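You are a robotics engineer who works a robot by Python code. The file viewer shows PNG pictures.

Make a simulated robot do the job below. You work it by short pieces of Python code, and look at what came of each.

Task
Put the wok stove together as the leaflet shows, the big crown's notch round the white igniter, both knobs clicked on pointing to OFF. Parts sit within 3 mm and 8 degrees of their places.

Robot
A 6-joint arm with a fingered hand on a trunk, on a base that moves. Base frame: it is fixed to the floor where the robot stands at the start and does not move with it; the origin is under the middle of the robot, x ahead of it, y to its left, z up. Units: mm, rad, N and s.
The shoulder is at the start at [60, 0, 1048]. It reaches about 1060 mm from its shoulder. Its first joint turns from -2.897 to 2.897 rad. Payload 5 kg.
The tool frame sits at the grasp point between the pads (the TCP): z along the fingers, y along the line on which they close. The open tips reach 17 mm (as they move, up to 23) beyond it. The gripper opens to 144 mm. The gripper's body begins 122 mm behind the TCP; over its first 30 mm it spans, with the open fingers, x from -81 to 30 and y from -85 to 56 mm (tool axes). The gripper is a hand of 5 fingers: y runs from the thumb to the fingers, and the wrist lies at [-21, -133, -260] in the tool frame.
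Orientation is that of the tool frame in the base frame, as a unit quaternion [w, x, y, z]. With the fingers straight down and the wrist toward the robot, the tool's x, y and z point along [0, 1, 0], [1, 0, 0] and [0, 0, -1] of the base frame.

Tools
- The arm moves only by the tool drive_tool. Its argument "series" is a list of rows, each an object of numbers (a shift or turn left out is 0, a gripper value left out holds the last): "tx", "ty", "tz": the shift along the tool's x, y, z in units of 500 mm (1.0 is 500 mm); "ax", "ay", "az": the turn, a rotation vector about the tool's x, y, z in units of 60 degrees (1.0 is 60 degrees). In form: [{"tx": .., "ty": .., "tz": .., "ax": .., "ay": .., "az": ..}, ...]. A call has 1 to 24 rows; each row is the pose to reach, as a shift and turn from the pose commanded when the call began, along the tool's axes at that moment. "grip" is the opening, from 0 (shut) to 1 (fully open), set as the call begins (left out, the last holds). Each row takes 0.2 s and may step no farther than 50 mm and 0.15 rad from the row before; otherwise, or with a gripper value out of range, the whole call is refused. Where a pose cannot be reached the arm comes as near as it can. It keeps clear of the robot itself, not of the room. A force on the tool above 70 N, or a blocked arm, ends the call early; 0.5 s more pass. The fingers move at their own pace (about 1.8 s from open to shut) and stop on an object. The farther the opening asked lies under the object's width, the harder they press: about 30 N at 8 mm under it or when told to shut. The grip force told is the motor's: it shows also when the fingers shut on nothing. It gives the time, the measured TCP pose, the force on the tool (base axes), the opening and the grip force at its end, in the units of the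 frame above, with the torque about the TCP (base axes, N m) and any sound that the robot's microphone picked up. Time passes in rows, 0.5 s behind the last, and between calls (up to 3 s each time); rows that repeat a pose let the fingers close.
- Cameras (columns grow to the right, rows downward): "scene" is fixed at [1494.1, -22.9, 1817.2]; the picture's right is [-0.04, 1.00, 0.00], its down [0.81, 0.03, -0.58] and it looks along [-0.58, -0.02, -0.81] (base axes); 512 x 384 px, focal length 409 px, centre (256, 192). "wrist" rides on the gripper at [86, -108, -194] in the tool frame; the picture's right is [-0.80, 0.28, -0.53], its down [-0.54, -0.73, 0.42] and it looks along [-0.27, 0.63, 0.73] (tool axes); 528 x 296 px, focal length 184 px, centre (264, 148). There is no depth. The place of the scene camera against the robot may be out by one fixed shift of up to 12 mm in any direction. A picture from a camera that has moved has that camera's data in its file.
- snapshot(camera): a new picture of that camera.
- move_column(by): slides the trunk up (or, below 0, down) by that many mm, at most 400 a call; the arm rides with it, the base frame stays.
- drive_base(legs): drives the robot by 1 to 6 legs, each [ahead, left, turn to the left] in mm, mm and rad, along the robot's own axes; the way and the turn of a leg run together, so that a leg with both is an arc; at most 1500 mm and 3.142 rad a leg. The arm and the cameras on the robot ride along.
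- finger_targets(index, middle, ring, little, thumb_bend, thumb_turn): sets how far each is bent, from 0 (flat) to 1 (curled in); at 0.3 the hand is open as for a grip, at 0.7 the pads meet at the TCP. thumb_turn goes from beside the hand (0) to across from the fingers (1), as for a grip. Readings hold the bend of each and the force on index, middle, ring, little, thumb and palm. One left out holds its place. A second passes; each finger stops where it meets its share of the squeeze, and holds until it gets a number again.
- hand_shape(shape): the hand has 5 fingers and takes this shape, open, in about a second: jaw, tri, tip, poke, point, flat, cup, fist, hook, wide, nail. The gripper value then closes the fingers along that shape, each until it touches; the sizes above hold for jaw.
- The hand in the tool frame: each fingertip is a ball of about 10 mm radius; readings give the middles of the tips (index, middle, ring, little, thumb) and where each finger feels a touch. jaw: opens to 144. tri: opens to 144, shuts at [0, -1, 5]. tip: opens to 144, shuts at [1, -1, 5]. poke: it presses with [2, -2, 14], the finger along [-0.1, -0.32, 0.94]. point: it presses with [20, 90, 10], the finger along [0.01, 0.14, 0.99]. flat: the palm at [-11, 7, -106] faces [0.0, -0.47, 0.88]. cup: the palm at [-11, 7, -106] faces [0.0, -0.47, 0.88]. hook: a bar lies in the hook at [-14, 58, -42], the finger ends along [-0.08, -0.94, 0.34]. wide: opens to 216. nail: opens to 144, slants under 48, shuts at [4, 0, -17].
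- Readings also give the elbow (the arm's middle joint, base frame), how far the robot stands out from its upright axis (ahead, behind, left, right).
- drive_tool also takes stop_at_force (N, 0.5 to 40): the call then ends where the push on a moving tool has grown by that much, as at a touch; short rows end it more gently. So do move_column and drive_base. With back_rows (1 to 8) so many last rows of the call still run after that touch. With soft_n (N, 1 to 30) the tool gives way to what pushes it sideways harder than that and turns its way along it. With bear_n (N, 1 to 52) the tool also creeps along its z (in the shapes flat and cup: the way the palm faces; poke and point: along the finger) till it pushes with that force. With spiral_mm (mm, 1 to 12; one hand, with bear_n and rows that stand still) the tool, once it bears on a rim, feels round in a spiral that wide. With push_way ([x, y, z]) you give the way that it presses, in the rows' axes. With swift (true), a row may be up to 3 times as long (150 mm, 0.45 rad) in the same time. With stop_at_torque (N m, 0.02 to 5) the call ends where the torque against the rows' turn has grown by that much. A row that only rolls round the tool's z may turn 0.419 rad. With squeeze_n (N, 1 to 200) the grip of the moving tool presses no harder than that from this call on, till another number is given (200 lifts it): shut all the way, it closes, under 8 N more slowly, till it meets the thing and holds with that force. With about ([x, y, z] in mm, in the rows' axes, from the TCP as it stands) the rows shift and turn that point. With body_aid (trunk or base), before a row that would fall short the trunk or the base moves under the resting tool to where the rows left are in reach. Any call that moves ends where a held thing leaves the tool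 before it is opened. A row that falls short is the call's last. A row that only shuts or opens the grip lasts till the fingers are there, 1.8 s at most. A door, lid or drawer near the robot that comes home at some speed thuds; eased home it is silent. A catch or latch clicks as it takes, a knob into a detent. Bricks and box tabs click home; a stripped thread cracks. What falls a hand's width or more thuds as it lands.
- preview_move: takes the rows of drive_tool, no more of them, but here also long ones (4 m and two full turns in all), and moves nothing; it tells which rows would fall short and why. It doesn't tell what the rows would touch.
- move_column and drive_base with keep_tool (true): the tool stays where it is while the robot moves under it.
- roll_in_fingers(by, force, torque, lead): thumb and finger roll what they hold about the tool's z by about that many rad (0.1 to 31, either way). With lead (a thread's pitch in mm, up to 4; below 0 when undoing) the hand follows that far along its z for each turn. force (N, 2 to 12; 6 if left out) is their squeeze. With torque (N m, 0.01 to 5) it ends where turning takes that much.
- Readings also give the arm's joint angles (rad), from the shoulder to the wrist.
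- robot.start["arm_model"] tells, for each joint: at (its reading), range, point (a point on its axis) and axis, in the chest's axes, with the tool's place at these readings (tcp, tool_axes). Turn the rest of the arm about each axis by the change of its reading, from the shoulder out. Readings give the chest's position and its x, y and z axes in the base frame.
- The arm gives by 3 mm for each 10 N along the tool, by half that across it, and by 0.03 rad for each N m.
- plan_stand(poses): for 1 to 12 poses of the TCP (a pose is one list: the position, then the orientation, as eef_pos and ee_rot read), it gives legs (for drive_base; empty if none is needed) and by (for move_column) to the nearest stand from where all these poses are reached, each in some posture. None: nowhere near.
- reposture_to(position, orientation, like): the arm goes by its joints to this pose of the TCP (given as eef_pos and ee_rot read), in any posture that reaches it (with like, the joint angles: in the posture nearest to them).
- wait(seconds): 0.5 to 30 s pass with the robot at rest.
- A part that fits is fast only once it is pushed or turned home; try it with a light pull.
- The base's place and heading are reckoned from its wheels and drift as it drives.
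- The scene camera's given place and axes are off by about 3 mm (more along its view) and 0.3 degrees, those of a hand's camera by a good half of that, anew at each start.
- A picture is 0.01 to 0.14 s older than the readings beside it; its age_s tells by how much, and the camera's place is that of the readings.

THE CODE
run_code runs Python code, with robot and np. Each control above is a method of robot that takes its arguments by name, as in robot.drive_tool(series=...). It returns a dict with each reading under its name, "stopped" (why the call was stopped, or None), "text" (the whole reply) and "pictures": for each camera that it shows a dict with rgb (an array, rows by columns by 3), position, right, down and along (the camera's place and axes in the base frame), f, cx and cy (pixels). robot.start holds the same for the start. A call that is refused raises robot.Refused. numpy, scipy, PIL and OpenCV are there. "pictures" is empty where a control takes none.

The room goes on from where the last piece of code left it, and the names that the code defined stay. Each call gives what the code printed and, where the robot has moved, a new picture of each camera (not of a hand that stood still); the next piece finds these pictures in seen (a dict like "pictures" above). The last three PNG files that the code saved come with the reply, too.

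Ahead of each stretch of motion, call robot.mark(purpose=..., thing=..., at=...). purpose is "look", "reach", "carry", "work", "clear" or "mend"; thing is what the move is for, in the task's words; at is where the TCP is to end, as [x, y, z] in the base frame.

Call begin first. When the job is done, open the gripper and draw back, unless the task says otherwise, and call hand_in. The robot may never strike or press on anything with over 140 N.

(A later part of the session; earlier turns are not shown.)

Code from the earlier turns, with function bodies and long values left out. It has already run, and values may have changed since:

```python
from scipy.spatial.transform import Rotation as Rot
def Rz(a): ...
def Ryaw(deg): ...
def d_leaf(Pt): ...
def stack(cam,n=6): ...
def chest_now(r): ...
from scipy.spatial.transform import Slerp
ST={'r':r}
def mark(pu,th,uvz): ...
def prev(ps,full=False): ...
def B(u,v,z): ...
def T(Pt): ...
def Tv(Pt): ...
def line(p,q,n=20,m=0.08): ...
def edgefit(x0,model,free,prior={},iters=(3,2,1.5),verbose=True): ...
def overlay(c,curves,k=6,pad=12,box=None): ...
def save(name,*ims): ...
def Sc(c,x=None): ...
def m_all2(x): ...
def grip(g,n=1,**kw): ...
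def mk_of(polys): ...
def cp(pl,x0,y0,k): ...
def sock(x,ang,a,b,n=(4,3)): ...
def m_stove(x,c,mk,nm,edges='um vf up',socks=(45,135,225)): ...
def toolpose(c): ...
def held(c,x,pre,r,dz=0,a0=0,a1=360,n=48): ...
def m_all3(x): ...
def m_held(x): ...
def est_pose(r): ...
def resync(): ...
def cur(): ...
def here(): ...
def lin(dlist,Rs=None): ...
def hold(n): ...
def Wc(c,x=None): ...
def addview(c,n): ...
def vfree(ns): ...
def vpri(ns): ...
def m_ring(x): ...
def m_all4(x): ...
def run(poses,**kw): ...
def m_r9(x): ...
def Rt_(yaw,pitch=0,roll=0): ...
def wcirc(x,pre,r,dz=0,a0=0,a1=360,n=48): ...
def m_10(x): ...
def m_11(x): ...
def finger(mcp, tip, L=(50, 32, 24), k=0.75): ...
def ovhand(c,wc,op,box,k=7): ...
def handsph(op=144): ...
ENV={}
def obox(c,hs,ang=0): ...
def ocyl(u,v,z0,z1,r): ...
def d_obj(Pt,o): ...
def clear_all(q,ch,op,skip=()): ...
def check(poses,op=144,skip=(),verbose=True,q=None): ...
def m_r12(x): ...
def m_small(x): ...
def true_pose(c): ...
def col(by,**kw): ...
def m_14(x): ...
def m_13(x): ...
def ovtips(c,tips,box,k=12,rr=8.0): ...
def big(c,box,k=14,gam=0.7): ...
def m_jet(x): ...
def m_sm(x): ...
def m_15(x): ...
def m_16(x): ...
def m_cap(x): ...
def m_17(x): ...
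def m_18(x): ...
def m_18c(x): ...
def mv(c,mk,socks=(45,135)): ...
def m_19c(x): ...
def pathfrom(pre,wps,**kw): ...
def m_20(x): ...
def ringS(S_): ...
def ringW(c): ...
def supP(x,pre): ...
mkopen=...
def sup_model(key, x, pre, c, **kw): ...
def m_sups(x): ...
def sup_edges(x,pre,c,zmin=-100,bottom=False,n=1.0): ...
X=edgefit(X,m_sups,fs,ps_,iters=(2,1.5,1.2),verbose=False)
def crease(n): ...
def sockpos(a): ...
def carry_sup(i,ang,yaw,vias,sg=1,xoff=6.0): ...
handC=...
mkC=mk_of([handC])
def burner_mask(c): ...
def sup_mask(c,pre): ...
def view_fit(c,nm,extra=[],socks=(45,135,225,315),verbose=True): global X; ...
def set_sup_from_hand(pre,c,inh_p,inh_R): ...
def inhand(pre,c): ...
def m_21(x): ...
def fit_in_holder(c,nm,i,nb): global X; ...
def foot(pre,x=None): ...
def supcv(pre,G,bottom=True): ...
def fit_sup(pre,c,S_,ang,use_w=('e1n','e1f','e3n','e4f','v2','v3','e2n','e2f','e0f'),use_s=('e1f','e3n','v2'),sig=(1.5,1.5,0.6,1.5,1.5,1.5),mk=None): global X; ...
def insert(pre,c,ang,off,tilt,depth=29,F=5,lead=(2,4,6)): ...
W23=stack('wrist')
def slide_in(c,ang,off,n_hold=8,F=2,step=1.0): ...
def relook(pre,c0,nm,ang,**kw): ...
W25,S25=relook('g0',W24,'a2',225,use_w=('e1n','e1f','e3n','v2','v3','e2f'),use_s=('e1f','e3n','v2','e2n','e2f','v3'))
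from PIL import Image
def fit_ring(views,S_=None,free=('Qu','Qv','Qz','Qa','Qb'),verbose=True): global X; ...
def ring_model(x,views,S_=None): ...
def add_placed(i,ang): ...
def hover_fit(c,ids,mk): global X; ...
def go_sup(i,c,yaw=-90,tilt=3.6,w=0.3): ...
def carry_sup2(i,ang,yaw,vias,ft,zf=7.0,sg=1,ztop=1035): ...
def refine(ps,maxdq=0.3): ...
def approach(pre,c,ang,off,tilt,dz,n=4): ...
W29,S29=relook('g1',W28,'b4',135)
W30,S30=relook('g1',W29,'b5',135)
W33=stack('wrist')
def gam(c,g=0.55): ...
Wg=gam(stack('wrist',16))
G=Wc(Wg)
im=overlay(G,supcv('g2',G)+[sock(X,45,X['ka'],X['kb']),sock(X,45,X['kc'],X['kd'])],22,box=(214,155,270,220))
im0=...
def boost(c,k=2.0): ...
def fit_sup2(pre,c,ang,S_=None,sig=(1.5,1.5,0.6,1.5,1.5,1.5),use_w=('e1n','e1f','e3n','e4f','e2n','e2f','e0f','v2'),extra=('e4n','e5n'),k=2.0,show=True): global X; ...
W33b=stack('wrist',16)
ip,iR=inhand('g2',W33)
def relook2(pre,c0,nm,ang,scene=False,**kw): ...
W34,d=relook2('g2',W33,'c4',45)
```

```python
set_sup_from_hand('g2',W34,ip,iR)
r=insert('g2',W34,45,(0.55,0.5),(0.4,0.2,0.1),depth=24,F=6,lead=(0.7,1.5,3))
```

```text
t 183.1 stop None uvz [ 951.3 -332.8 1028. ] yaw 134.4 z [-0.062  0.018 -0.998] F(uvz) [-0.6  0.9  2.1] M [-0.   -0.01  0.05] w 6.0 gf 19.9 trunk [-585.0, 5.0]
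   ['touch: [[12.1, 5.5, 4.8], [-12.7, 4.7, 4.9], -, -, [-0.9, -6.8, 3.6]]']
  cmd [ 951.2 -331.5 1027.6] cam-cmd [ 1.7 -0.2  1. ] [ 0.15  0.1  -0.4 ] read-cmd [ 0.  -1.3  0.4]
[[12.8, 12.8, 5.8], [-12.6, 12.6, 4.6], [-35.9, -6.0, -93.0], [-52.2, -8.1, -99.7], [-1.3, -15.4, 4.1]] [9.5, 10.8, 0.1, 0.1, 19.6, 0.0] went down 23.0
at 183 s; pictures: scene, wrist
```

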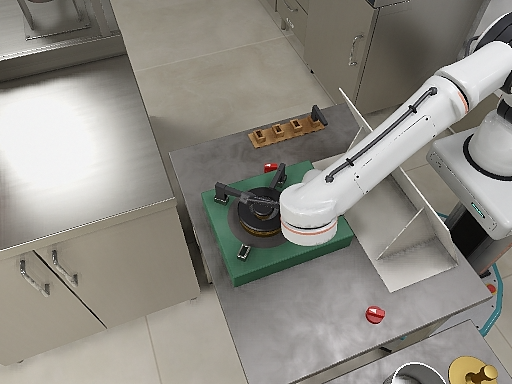

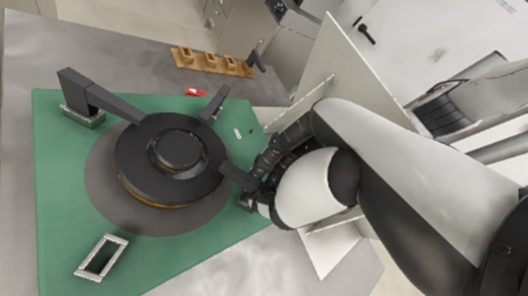

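```python
W35=stack('wrist',12);addview(W35,'c5');set_sup_from_hand('g2',W35,ip,iR);view_fit(W35,'c5',sup_mask(W35,'g2'),verbose=False);set_sup_from_hand('g2',W35,ip,iR)
print('tcp',T(true_pose(W35)[0]),'foot by hand',Rz(np.radians(45+180)).T@(foot('g2')-sockpos(45)),[round(X['g2'+k],2) for k in'tab'])
for c in (W33b,W34,W35):c['mkr']=mk_of([handC]+sup_mask(W35,'g2')+sup_mask(c,'g0')+sup_mask(c,'g1')+sup_mask(c,'g2'))
vs=[W23,W25,boost(W29),boost(W30),boost(W34),boost(W35)]
X.update(qrt=60.0,qri=34.9,qrf=61.0,Qu=873.8,Qv=-405.5,Qz=1003.6,Qa=0,Qb=0)
Y=edgefit(X,lambda x:ring_model(x,vs),['Qu','Qv','Qz','qrt','qri','qrf'],{'Qz':(1003,2.0)},iters=(1.6,1.3,1.0))
Y2=edgefit(Y,lambda x:ring_model(x,vs),['Qu','Qv','Qz','Qa','Qb','qrt','qri','qrf'],{'Qz':(1003,2.0)},iters=(1.3,1.0))
save('b.png',overlay(Wc(vs[-1]),[l[2] for l in ring_model(Y,[W35])],8,pad=25))
```

```text
tcp [ 952.309 -331.155 1029.003] foot by hand [ -1.018   0.432 -17.905] [np.float64(-135.41), np.float64(0.47), np.float64(0.47)]
Qu=873.78(0.03)  Qv=-405.50(0.03)  Qz=1003.87(0.09)  qrt=59.89(0.03)  qri=34.92(0.03)  qrf=60.56(0.09)
tnZ:36 -0.01/0.11  inZ:21 -0.05/0.18  ifZ:10 0.04/0.05  igZ:10 0.02/0.20  tfZ:21 -0.11/0.44  tna2:31 -0.00/0.10  ina2:21 0.03/0.13  ifa2:10 -0.06/0.14  iga2:10 0.02/0.12  tfa2:18 -0.04/0.42  tnb4:36 0.05/0.12  inb4:23 0.13/0.14  ifb4:7 0.17/0.42  igb4:5 -0.17/0.17  tfb4:20 -0.06/0.23  tnb5:36 -0.06/0.15  inb5:23 -0.00/0.16  ifb5:10 0.22/0.42  igb5:6 0.01/0.16  tfb5:20 0.06/0.24  tnc4:14 0.13/0.08  inc4:22 0.10/0.09  ifc4:8 -0.23/0.12  igc4:6 -0.22/0.09  tfc4:20 -0.18/0.35  tnc5:16 -0.02/0.07  inc5:22 -0.11/0.15  ifc5:8 -0.09/0.08  igc5:8 0.04/0.17  tfc5:20 0.32/0.28
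Qu=873.78(0.03)  Qv=-405.51(0.03)  Qz=1003.84(0.09)  Qa=0.05(0.12)  Qb=-0.19(0.10)  qrt=59.90(0.03)  qri=34.93(0.03)  qrf=60.62(0.10)
tnZ:36 -0.00/0.10  inZ:21 -0.03/0.18  ifZ:10 0.09/0.06  igZ:10 -0.00/0.23  tfZ:21 -0.05/0.40  tna2:31 0.01/0.10  ina2:21 0.04/0.13  ifa2:10 -0.01/0.14  iga2:10 0.01/0.13  tfa2:19 -0.01/0.44  tnb4:36 0.04/0.11  inb4:23 0.12/0.14  ifb4:7 0.22/0.39  igb4:4 -0.17/0.14  tfb4:20 -0.06/0.23  tnb5:36 -0.07/0.15  inb5:23 -0.03/0.17  ifb5:10 0.23/0.43  igb5:6 -0.06/0.19  tfb5:20 0.05/0.26  tnc4:14 0.12/0.07  inc4:22 0.09/0.09  ifc4:8 -0.23/0.09  igc4:6 -0.22/0.09  tfc4:20 -0.21/0.38  tnc5:16 -0.03/0.05  inc5:22 -0.11/0.14  ifc5:8 -0.12/0.04  igc5:8 0.04/0.18  tfc5:20 0.28/0.31
at 183 s; pictures: b.png
```

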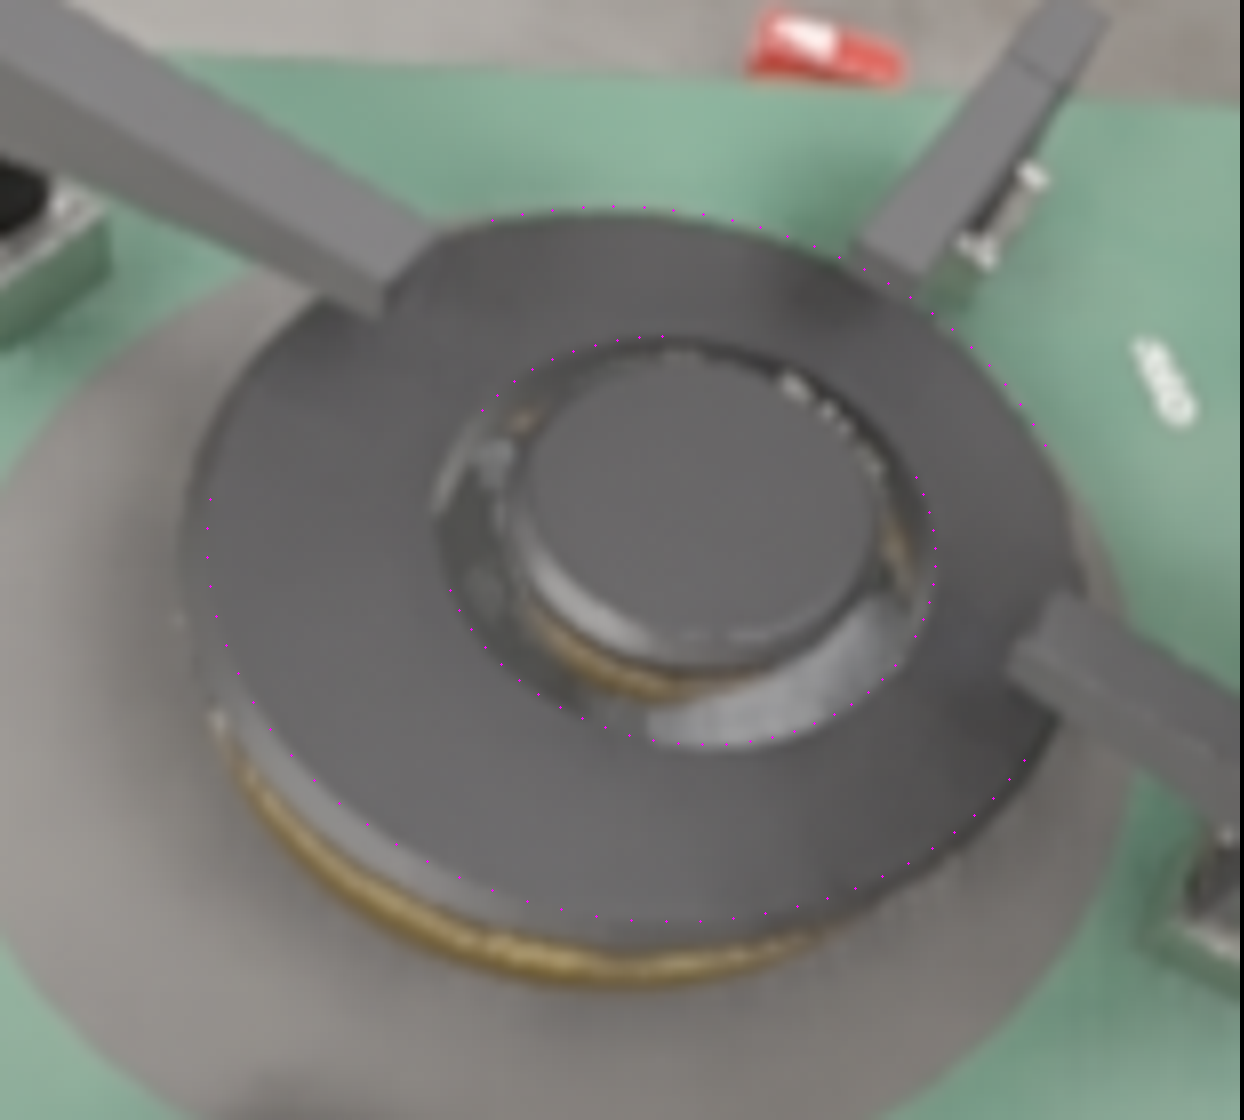

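```python
for k in('Qu','Qv','Qz','qrt','qri','qrf'):X[k]=Y[k]
X.update(g2u=955.3,g2v=-327.6,g2z=1035.4,g2t=-135.2,g2a=0,g2b=0.7)
add_placed(2,45)
ST['cmd']=(0.5*(true_pose(W35)[0]+cur()[0]),cur()[1]);h=here();R0=cur()[1];print(h)
Rg=Ryaw(-270);g=np.array([588,-118.5,1003])
p1=hold(2)+lin([(0,0,5),(0,0,15),(0,0,29)])
check(p1[2:],72)
for vias in ([((h[0]-12,h[1]+8,1082),R0),((780,-265,1095),Ryaw(-245)),((630,-175,1080),Ryaw(-265))],[((h[0]-12,h[1]+8,1082),R0),((700,-250,1095),Ryaw(-250)),((620,-160,1075),Ryaw(-268))]):
    ps=pathfrom(p1,vias+[((g[0],g[1]-4,1040),Rg),((g[0],g[1],1018),Rg)],step=44,rad=40)+[(B(g[0],g[1],1009),Rg),(B(g[0],g[1],1005),Rg),(B(*g),Rg)]
    ps=refine(ps);print(len(ps));check(ps[2:],72);prev(ps)
check([(B(g[0],g[1],967),Rt_(-270,0,3.6))],32,skip=('post3','arm3'),q=check(ps,72,verbose=False)[-1])
prev(ps+[(B(g[0],g[1],967),Rt_(-270,0,3.6))])
```

```text
[ 951.77  -331.328 1028.318]
rows 3 clear ['P2 26@0', 'A2 26@0', 'burner 42@0', 'stem2 43@0'] max dq 0.04 err 0.0 min q6 2.17 min q2 0.69 q end [-0.2   0.69  1.25 -1.18  2.23  1.82]
20
rows 18 clear ['leaf -6@10', 'A2 26@0', 'P2 26@0', 'post3 38@17'] max dq 0.09 err 0.0001 min q6 1.87 min q2 0.49 q end [ 0.62  0.54  1.62 -0.94  1.87  2.05]
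every row is in reach
21
rows 19 clear ['leaf -6@11', 'A2 26@0', 'P2 26@0', 'post3 38@18'] max dq 0.08 err 0.0001 min q6 1.87 min q2 0.5 q end [ 0.62  0.54  1.62 -0.94  1.87  2.05]
every row is in reach
rows 1 clear ['blk3 30@0', 'blk2 36@0', 'leaf 43@0', 'board 47@0'] max dq 0.15 err 0.0 min q6 1.73 min q2 0.58 q end [ 0.59  0.58  1.67 -0.92  1.73  2.2 ]
every row is in reach
at 183 s; pictures: scene, wrist
```

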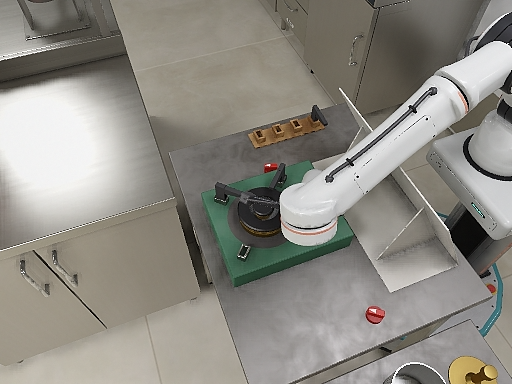

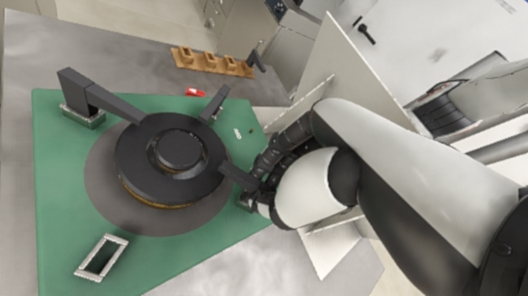

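```python
for vias in ([((h[0]-12,h[1]+4,1082),R0),((700,-305,1090),Ryaw(-250)),((605,-235,1070),Ryaw(-268))],[((h[0]-12,h[1]+4,1082),R0),((660,-300,1090),Ryaw(-255)),((595,-220,1065),Ryaw(-270))]):
    ps=pathfrom(p1,vias+[((g[0],g[1]-6,1036),Rg),((g[0],g[1],1018),Rg)],step=44,rad=40)+[(B(g[0],g[1],1009),Rg),(B(g[0],g[1],1005),Rg),(B(*g),Rg)]
    ps=refine(ps);print(len(ps));qs=check(ps[2:],72)
    print([round(clear_all(q,chest_now(ST['r']),72,())['leaf']) for q in qs])
```

```text
21
rows 19 clear ['A2 26@0', 'P2 26@0', 'A1 35@6', 'post3 38@18'] max dq 0.15 err 0.0001 min q6 1.87 min q2 0.52 q end [ 0.62  0.54  1.62 -0.94  1.87  2.05]
[103, 99, 95, 90, 87, 86, 84, 78, 73, 69, 54, 44, 40, 45, 51, 52, 51, 51, 51]
22
rows 20 clear ['A2 26@0', 'P2 26@0', 'A1 35@6', 'P1 37@7'] max dq 0.16 err 0.0001 min q6 1.87 min q2 0.52 q end [ 0.62  0.54  1.62 -0.94  1.87  2.05]
[103, 99, 95, 90, 87, 86, 85, 79, 74, 75, 74, 56, 47, 44, 47, 52, 52, 51, 51, 51]
at 183 s; pictures: none, as the robot has not moved
```

```python
vias=[((h[0]-12,h[1]+4,1082),R0),((700,-305,1090),Ryaw(-250)),((605,-235,1070),Ryaw(-268))]
ps=pathfrom(p1,vias+[((g[0],g[1]-6,1036),Rg),((g[0],g[1],1018),Rg)],step=44,rad=40)+[(B(g[0],g[1],1009),Rg),(B(g[0],g[1],1005),Rg),(B(*g),Rg)]
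mark('clear','pan support',(h[0],h[1],1058))
r=run(ps[:5],grip=0.5);print(r['finger forces'])
mark('reach','pan support',g)
r=run(ps[5:])
W36=stack('wrist');addview(W36,'d1')
Image.fromarray(W36['rgb']).resize((1584,888),Image.BICUBIC).save('w.png')
L=hover_fit(W36,[3],mkopen)
save('a.png',overlay(Wc(W36),[l[2] for l in L],10,pad=15))
```

```text
t 186.9 stop None uvz [ 952.9 -333.5 1056.2] yaw 134.4 z [-0.062  0.016 -0.998] F(uvz) [-0.4  0.3  0.4] M [-0.02 -0.01  0.01] w 71.3 gf 0.0 trunk [-585.0, 5.0]
  cmd [ 951.8 -331.3 1057.3] cam-cmd [ 2.8 -1.3 -2.6] [ 0.07  0.05 -0.36] read-cmd [ 1.1 -2.2 -1.1]
[0.1, 0.0, 0.0, 0.1, 0.1, 0.1]
t 191.1 stop None uvz [ 587.5 -118.3 1003.7] yaw 90.0 z [ 0.003  0.003 -1.   ] F(uvz) [-0.   0.1 -0.4] M [0.04 0.01 0.02] w 71.3 gf 0.1 trunk [-585.0, 5.0]
  cmd [ 588.  -118.5 1003. ] cam-cmd [-0.8 -0.5 -0.2] [ 0.33 -0.   -0.24] read-cmd [-0.5  0.2  0.7]
d1_x=-0.51(0.60)  d1_y=1.06(0.90)  d1_z=0.43(1.14)  d1_a=0.05(0.13)  d1_b=-0.00(0.11)  d1_c=0.08(0.15)
s3e0n:0 0.00/0.00  s3e0f:6 0.19/0.07  s3e1n:0 0.00/0.00  s3e1f:9 -0.15/0.05  s3e2n:0 0.00/0.00  s3e3n:4 -0.06/0.05  s3e4n:6 0.04/0.07  s3e6f:10 0.02/0.06  s3v2:0 0.00/0.00
tcp [ 587.154 -117.774 1003.257]
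at 191 s; pictures: scene, wrist, w.png, a.png
```

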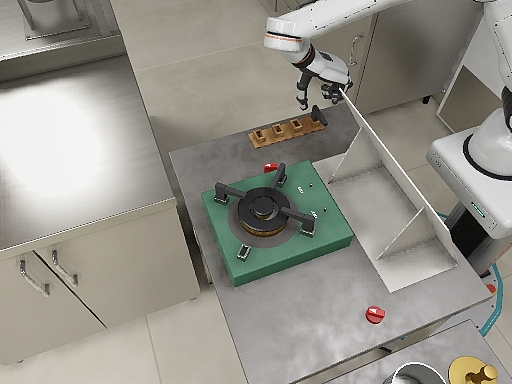

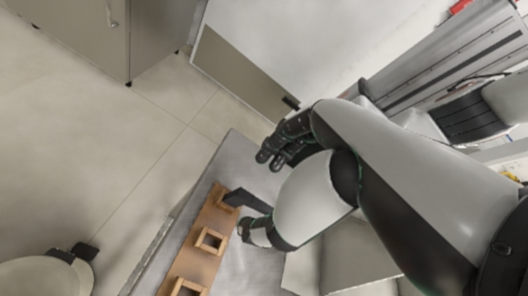

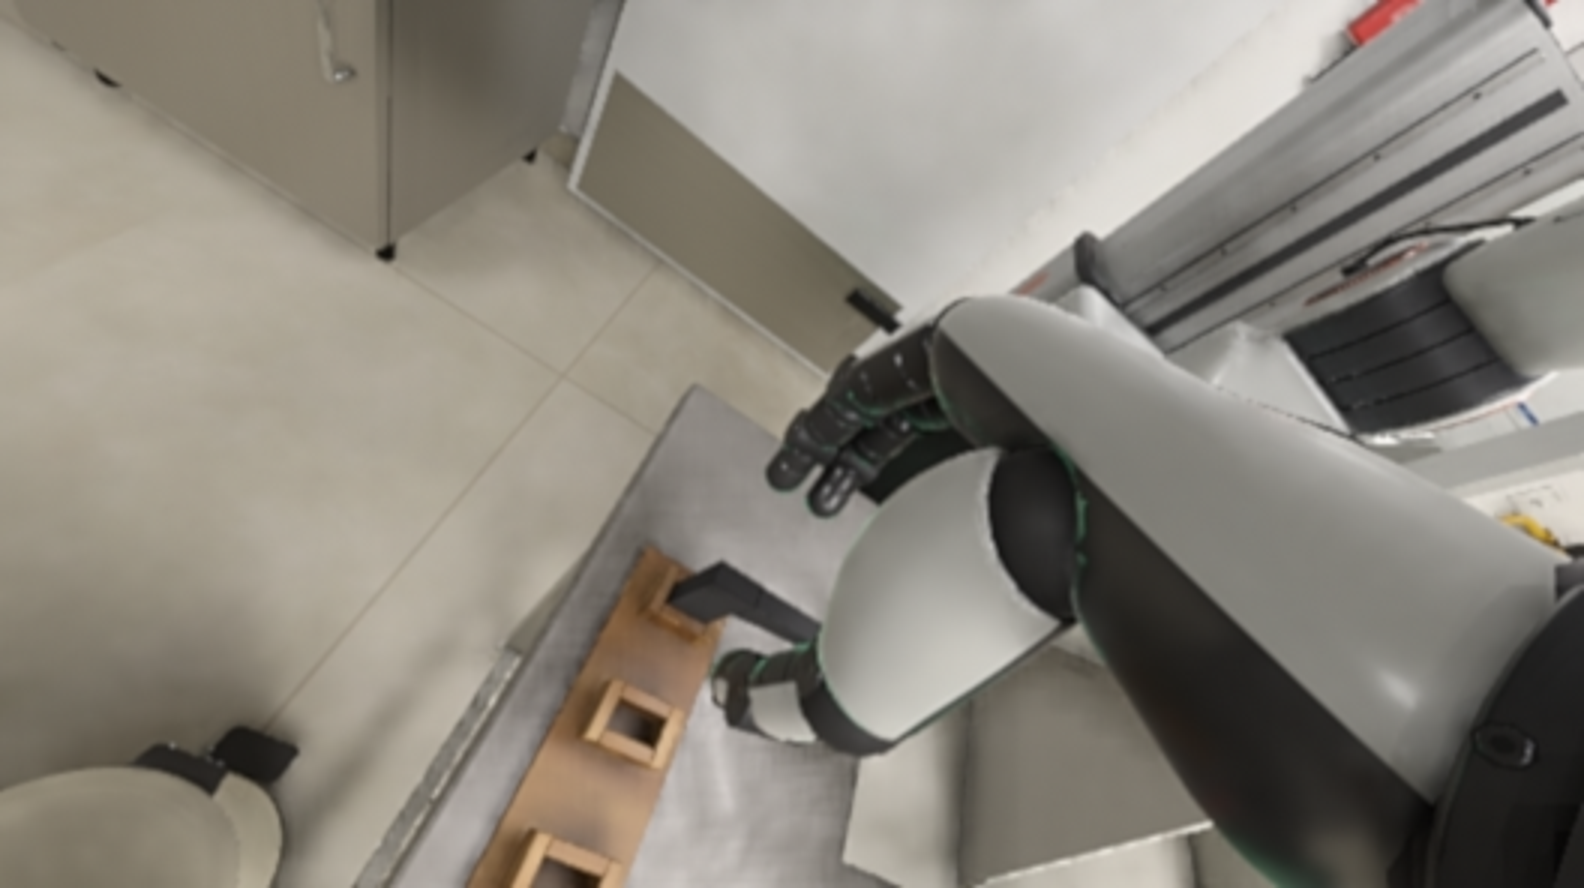

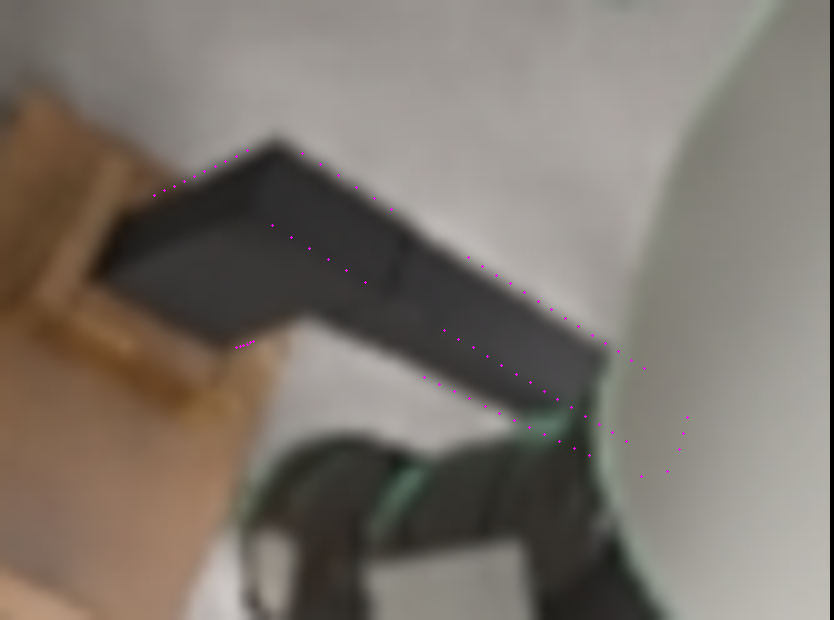

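```python
X['s3z_']=0
def go_sup3(c):
    n='s3';pt,Rt=true_pose(c);p0,R0=cur();pt=0.4*pt+0.6*p0;Rt=Slerp([0,1],Rot.from_matrix([R0,Rt]))(0.5).as_matrix();ST['cmd']=(pt,Rt)
    Rg=Rt_(-270,0,3.6);g=np.array([X[n+'u']+5.6,X[n+'v']+0.8,965.3]);h=here()
    sl=Slerp([0,1],Rot.from_matrix([Rt,Rg]))
    ts=[(.35,.03),(.7,.1),(.95,.2),(1,.38),(1,.6),(1,.82),(1,.95),(1,1)]
    ps=[(B(*(h[:2]+(g[:2]-h[:2])*a),h[2]+(g[2]-h[2])*b),sl(a).as_matrix()) for a,b in ts]
    print('tool z',Tv(Rg[:,2]))
    check(ps,lambda k:max(32,72-16*k),skip=('post3','arm3'))
    mark('reach','pan support',g)
    r=run(ps,grip=32/144);print(r['fingertips'],r['finger forces']);return r
assert Tv(Rt_(-270,0,3.6)[:,2])[0]<0
r=go_sup3(W36)
if not r['stopped'] and max(r['finger forces'])<1:
    r=grip(0.0,squeeze_n=20)
    W37=stack('wrist',12);S37=stack('scene',8);addview(W37,'d2')
    for k in'uvztab':X['g3'+k]=X['s3'+k]
    G=Wc(boost(W37));save('a.png',overlay(G,supcv('g3',G),14,pad=12))
```

```text
tool z [-0.063  0.    -0.998]
rows 8 clear ['blk3 28@7', 'blk2 34@7', 'leaf 43@7', 'board 45@7'] max dq 0.04 err 0.0001 min q6 1.73 min q2 0.54 q end [ 0.59  0.58  1.67 -0.92  1.73  2.21]
t 193.0 stop None uvz [ 587.8 -119.2  963.6] yaw 89.9 z [-0.063  0.002 -0.998] F(uvz) [-0.2  0.3  0. ] M [ 0.01 -0.03  0.04] w 30.2 gf 0.1 trunk [-585.0, 5.0]
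  cmd [ 587.6 -119.   965.3] cam-cmd [ 1.   0.5 -0.1] [ 0.12  0.13 -0.17] read-cmd [ 0.2 -0.3 -1.7]
[[12.9, 26.0, 6.1], [-11.7, 25.7, 6.5], [-34.5, -9.4, -78.4], [-51.8, -11.6, -88.2], [-0.1, -28.4, 5.2]] [0.0, 0.0, 0.1, 0.0, 0.0, 0.0]
t 194.3 stop None uvz [ 588.  -119.1  963.4] yaw 89.9 z [-0.063  0.002 -0.998] F(uvz) [ 0.5  0.6 -0.3] M [-0.01 -0.03 -0.01] w 6.0 gf 20.2 trunk [-585.0, 5.0]
   ['mean force: [0.18, -0.13, -0.28]', 'touch: [[12.6, 6.1, 6.6], [-13.5, 6.8, 5.5], -, -, [-0.4, -6.0, 5.1]]']
  tips [[13.0, 12.7, 6.0], [-12.7, 13.8, 5.5], [-35.2, -9.6, -82.6], [-51.2, -10.7, -92.0], [0.0, -14.5, 3.7]] ff [8.1, 7.7, 0.1, 0.0, 15.8, 0.0]
at 194 s; pictures: scene, wrist, a.png
```

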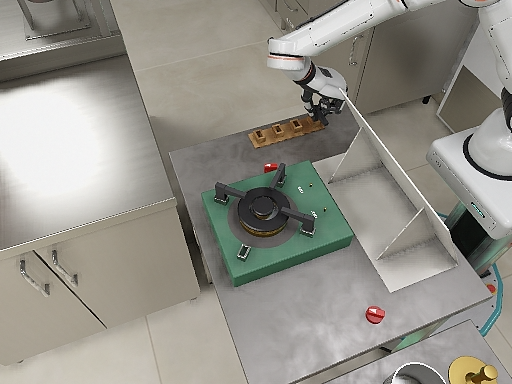

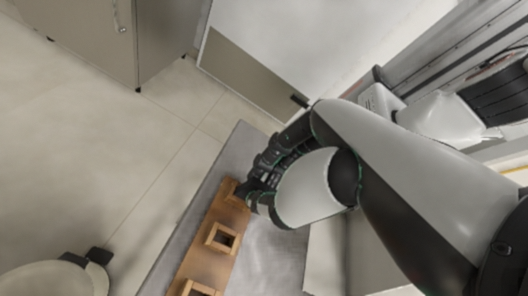

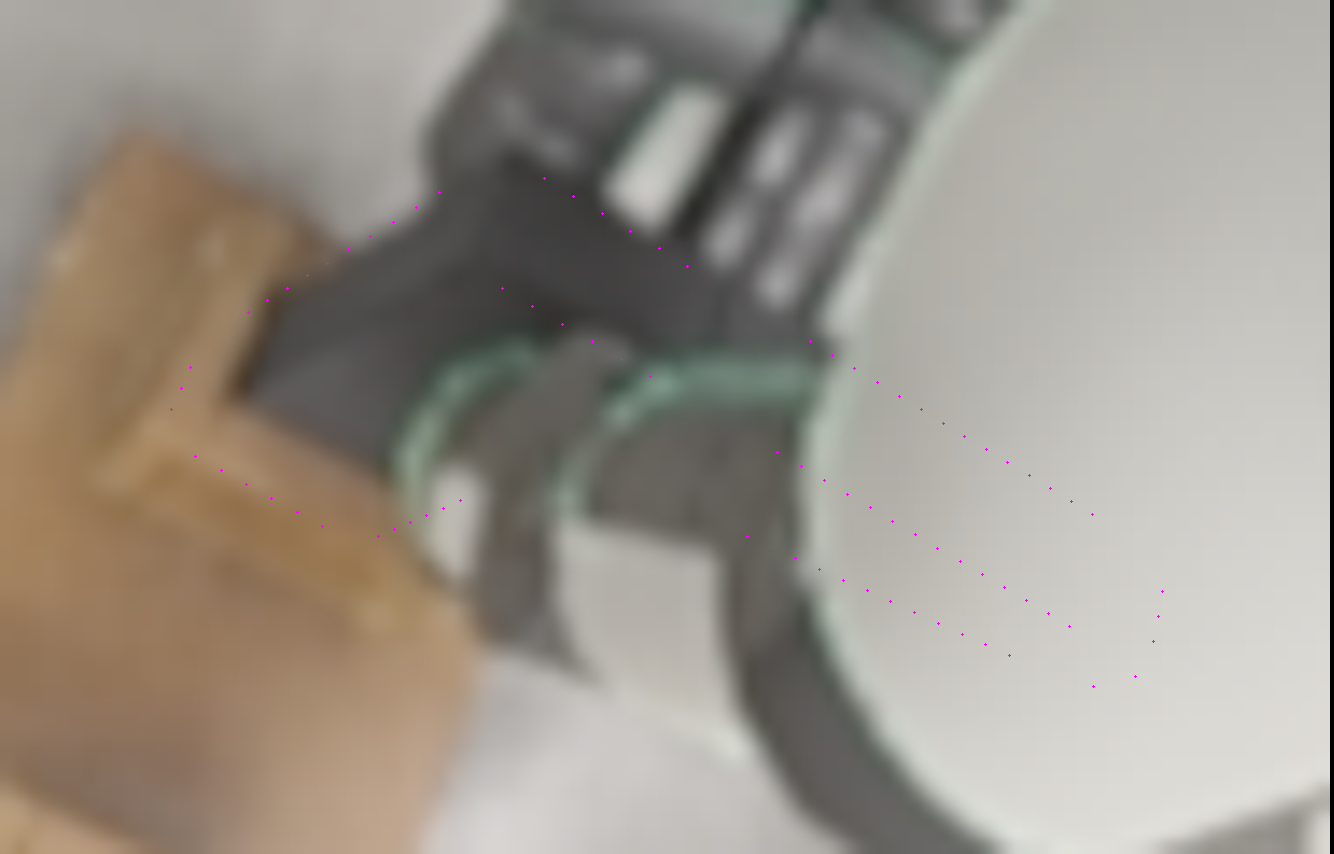

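```python
p_,R_=toolpose(W37);dd=B(588.2,-118.8,964.4)-p_;X.update(d2_x=dd[0],d2_y=dd[1],d2_z=dd[2])
ip3,iR3=inhand('g3',W37);print(ip3,ip3+iR3@[0,0,-66])
ST['cmd']=(0.5*(true_pose(W37)[0]+cur()[0]),cur()[1])
ENV.pop('post3',None);ENV.pop('arm3',None)
ft=np.array([6.5,-1.5,60.4])
h=here();R0=cur()[1];Rg=Ryaw(-135);g=sockpos(315)-Tv(Rg@ft)+[0,0,8];print(g)
p1=lin([(0,0,z) for z in(3,9,17,28,44,62)])
p2=pathfrom(p1,[((600,-225,1095),Ryaw(-252)),((760,-350,1124),Ryaw(-200)),((g[0]-20,g[1]+18,1120),Ryaw(-142)),((g[0],g[1],g[2]+26),Rg)],step=46,astep=0.146,rad=35,ease=False)[len(p1):]
p2+=[(B(g[0],g[1],g[2]+z),Rg) for z in(13,6,2,0)]
ps=refine(p1+p2,0.42);print(len(ps),len(p1),len(p2));check(ps,12)
fp=np.array([T(p_+R_@ft) for p_,R_ in ps[6:]]);print('foot clear',sorted([(round(float(d_obj(fp,o).min()-13),0),n) for n,o in ENV.items()])[:6])
tip=np.array([T(p_+R_@np.array([-60,0,0])) for p_,R_ in ps]);print('tip clear',sorted([(round(float(d_obj(tip,o).min()-7),0),n) for n,o in ENV.items()])[:3],(d_leaf(tip)-7).min())
prev(ps)
for a in fp:print(a.round(0),end=' ')
```

```text
[ 6.588 -0.972 -5.576] [ 6.483 -0.414 60.422]
[ 949.547 -483.791 1054.623]
27 6 21
rows 27 clear ['blk3 29@0', 'blk2 42@0', 'leaf 42@6', 'burner 46@26'] max dq 0.15 err 0.0001 min q6 0.98 min q2 0.45 q end [-0.14  0.55  1.47 -0.97  0.98  1.08]
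foot clear [(-5.0, 'sock315'), (12.0, 'stove'), (22.0, 'A0'), (25.0, 'A1'), (31.0, 'smallcrown'), (33.0, 'P1')]
tip clear [(36.0, 'smallcrown'), (45.0, 'burner'), (56.0, 'A0')] 70.7472964766442
every row is in reach
[ 583. -159.  991.] [ 589. -198. 1015.] [ 603. -233. 1035.] [ 628. -255. 1041.] [ 654. -276. 1045.] [ 680. -296. 1050.] [ 707. -317. 1054.] [ 733. -337. 1059.] [ 759. -356. 1063.] [ 784. -373. 1063.] [ 809. -389. 1062.] [ 834. -406. 1062.] [ 859. -422. 1061.] [ 884. -438. 1061.] [ 909. -454. 1060.] [ 934. -470. 1053.] [ 955. -487. 1020.] [ 955. -487. 1007.] [ 955. -487. 1000.] [ 955. -487.  996.] [ 955. -487.  994.]
at 194 s; pictures: scene, wrist
```

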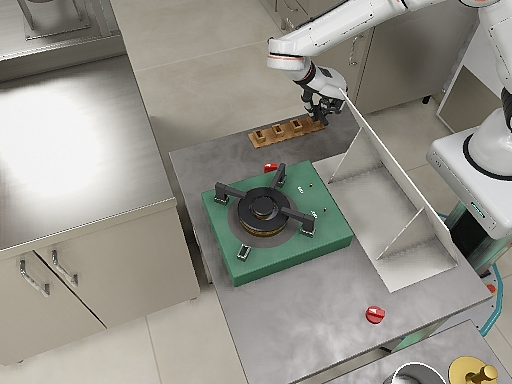

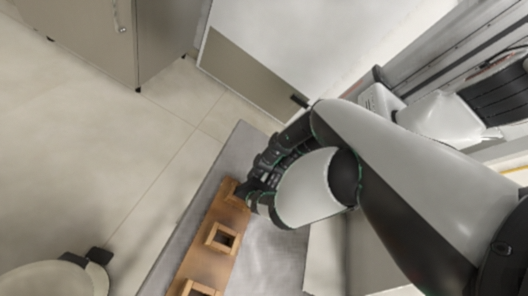

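```python
mark('carry','pan support',g)
r=run(ps[:6]);assert not r['stopped']
r=run(ps[6:]);print(r['fingertips'],r['finger forces'])
W38=stack('wrist',12);S38=stack('scene',8)
addview(W38,'d3');set_sup_from_hand('g3',W38,ip3,iR3)
Image.fromarray(W38['rgb']).resize((1584,888),Image.BICUBIC).save('w.png')
Image.fromarray(S38['rgb']).crop((190,160,380,300)).resize((1330,980),Image.BICUBIC).save('s.png')
```

```text
t 196.0 stop None uvz [ 586.7 -119.8 1027.6] yaw 89.9 z [-0.062 -0.001 -0.998] F(uvz) [-0.5  0.3 -1.7] M [ 0.02  0.01 -0.03] w 5.9 gf 19.6 trunk [-585.0, 5.0]
   ['touch: [[12.1, 6.0, 4.2], [-12.8, 5.9, 4.8], -, -, [0.1, -5.5, 4.2]]']
  cmd [ 587.9 -118.9 1026.8] cam-cmd [ 0.6 -1.5  0.3] [-0.02  0.06 -0.23] read-cmd [-1.1 -1.   0.8]
t 201.1 stop None uvz [ 950.3 -485.7 1053.4] yaw -135.2 z [-0.002  0.001 -1.   ] F(uvz) [-0.5 -0.1 -2.1] M [-0.01 -0.    0.03] w 5.9 gf 20.0 trunk [-585.0, 5.0]
   ['touch: [[11.7, 6.4, 4.7], [-13.6, 6.3, 4.9], -, -, [-0.8, -5.1, 5.4]]']
  cmd [ 949.5 -483.8 1054.6] cam-cmd [ 0.9  0.8 -0.1] [-0.08  0.1  -0.03] read-cmd [ 0.8 -1.9 -1.2]
[[13.2, 13.0, 5.2], [-13.0, 12.7, 4.9], [-35.6, -7.9, -93.0], [-52.2, -7.2, -100.1], [0.0, -14.5, 3.7]] [9.5, 9.2, 0.1, 0.1, 18.7, 0.0]
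at 201 s; pictures: scene, wrist, w.png, s.png
```

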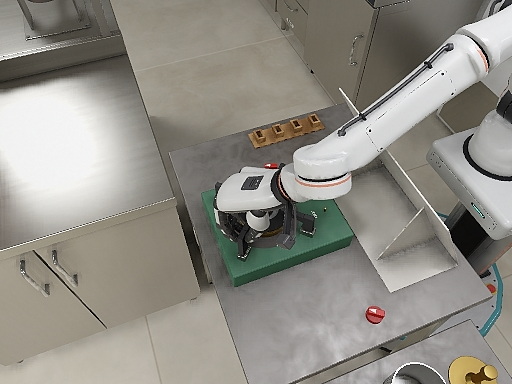

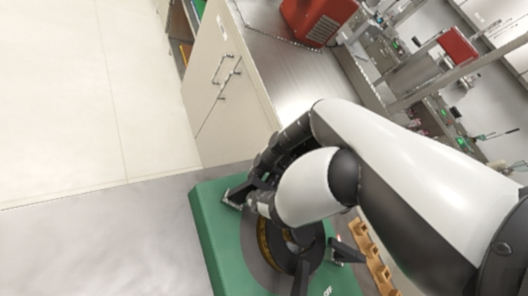

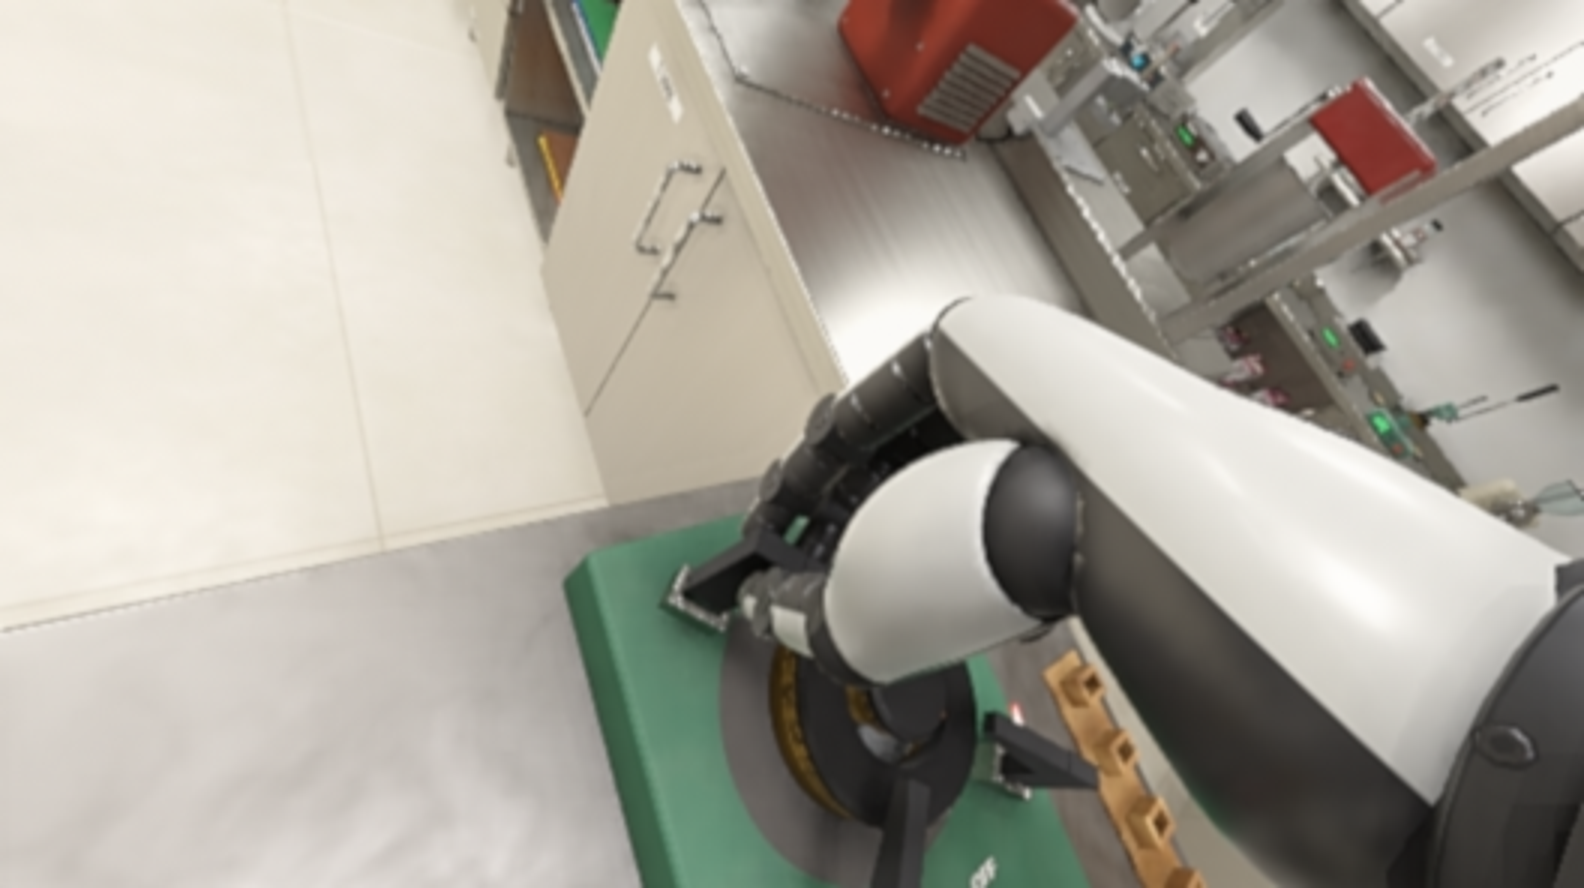

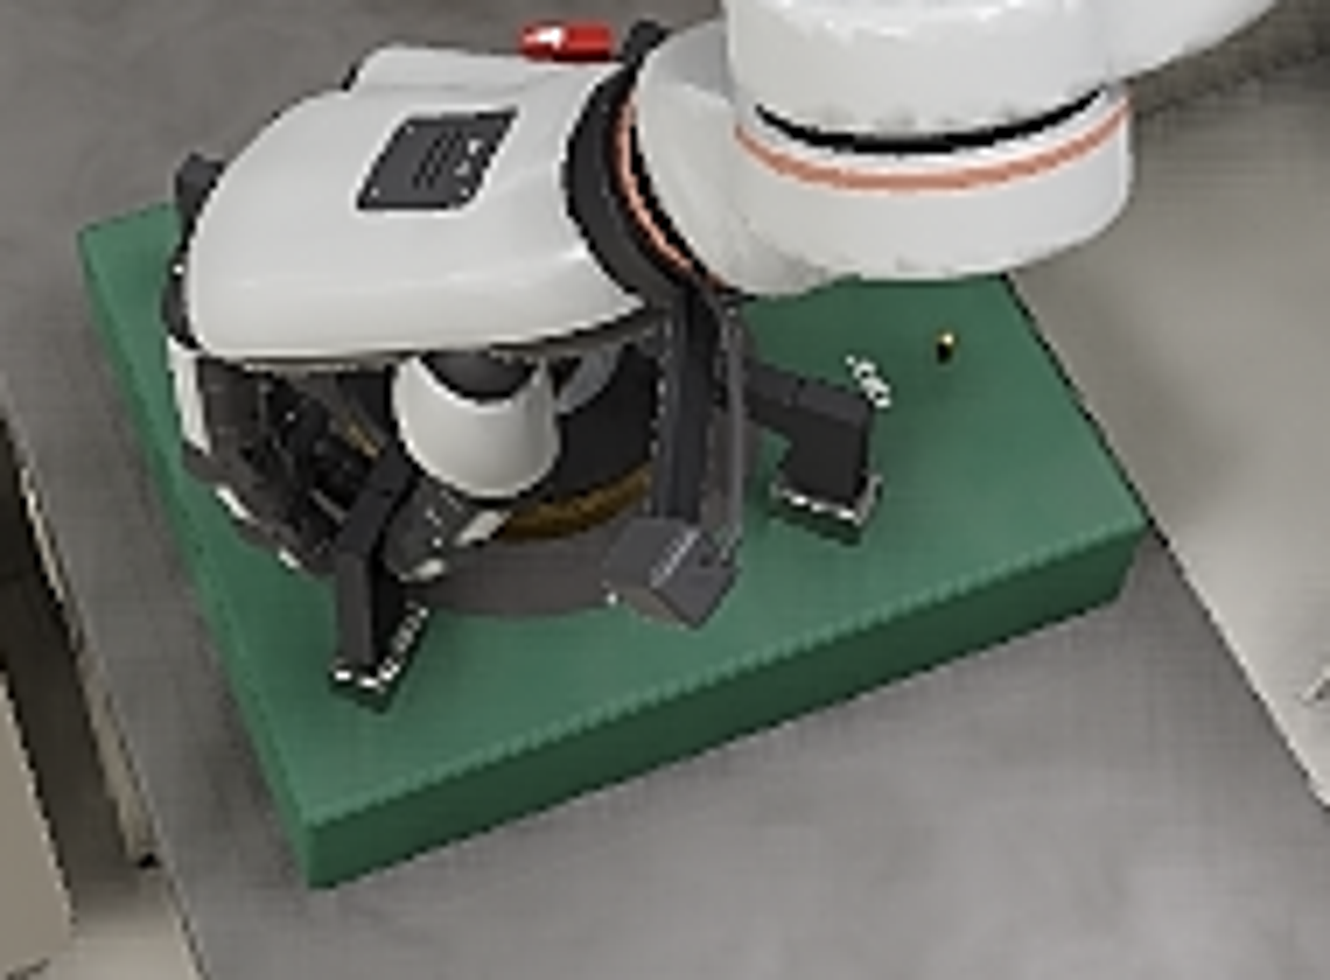

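```python
L=view_fit(W38,'d3',sup_mask(W38,'g3'));set_sup_from_hand('g3',W38,ip3,iR3)
print('tcp',T(true_pose(W38)[0]),'foot by hand',Rz(np.radians(315+180)).T@(foot('g3')-sockpos(315)),[round(X['g3'+k],2) for k in'tab'])
G=Wc(boost(W38));S=Sc(boost(S38))
save('b.png',overlay(G,[l[2] for l in L],6,pad=10))
sk=[sock(X,315,X['ka'],X['kb']),sock(X,315,X['kc'],X['kd'])]
print([k for k,cv in sup_edges(X,'g3',G,bottom=True)],[k for k,cv in sup_edges(X,'g3',S,bottom=True)])
save('a.png',overlay(G,supcv('g3',G)+sk,20,box=(216,170,272,218)),overlay(S,supcv('g3',S)+sk,20,box=(228,218,258,266)))
```

```text
d3_x=-0.90(0.72)  d3_y=-0.97(0.94)  d3_z=-0.40(1.01)  d3_a=-0.10(0.16)  d3_b=-0.04(0.12)  d3_c=-0.25(0.16)
disc:18 0.09/0.12  ko45:0 0.00/0.00  ki45:0 0.00/0.00  ko135:0 0.00/0.00  ki135:0 0.00/0.00  ko225:0 0.00/0.00  ki225:0 0.00/0.00  ko315:8 -0.14/0.23  ki315:6 -0.24/0.45
tcp [ 949.239 -483.448 1054.153] foot by hand [0.412 1.309 7.514] [np.float64(134.86), np.float64(0.69), np.float64(-0.03)]
['e0n', 'e0f', 'e1n', 'e1f', 'e2n', 'e3n', 'e4n', 'e5n', 'e6f', 'v2', 'v6'] ['e0n', 'e0f', 'e1n', 'e1f', 'e2n', 'e3n', 'e4n', 'e5n', 'e6f', 'v2', 'v6']
at 201 s; pictures: b.png, a.png
```

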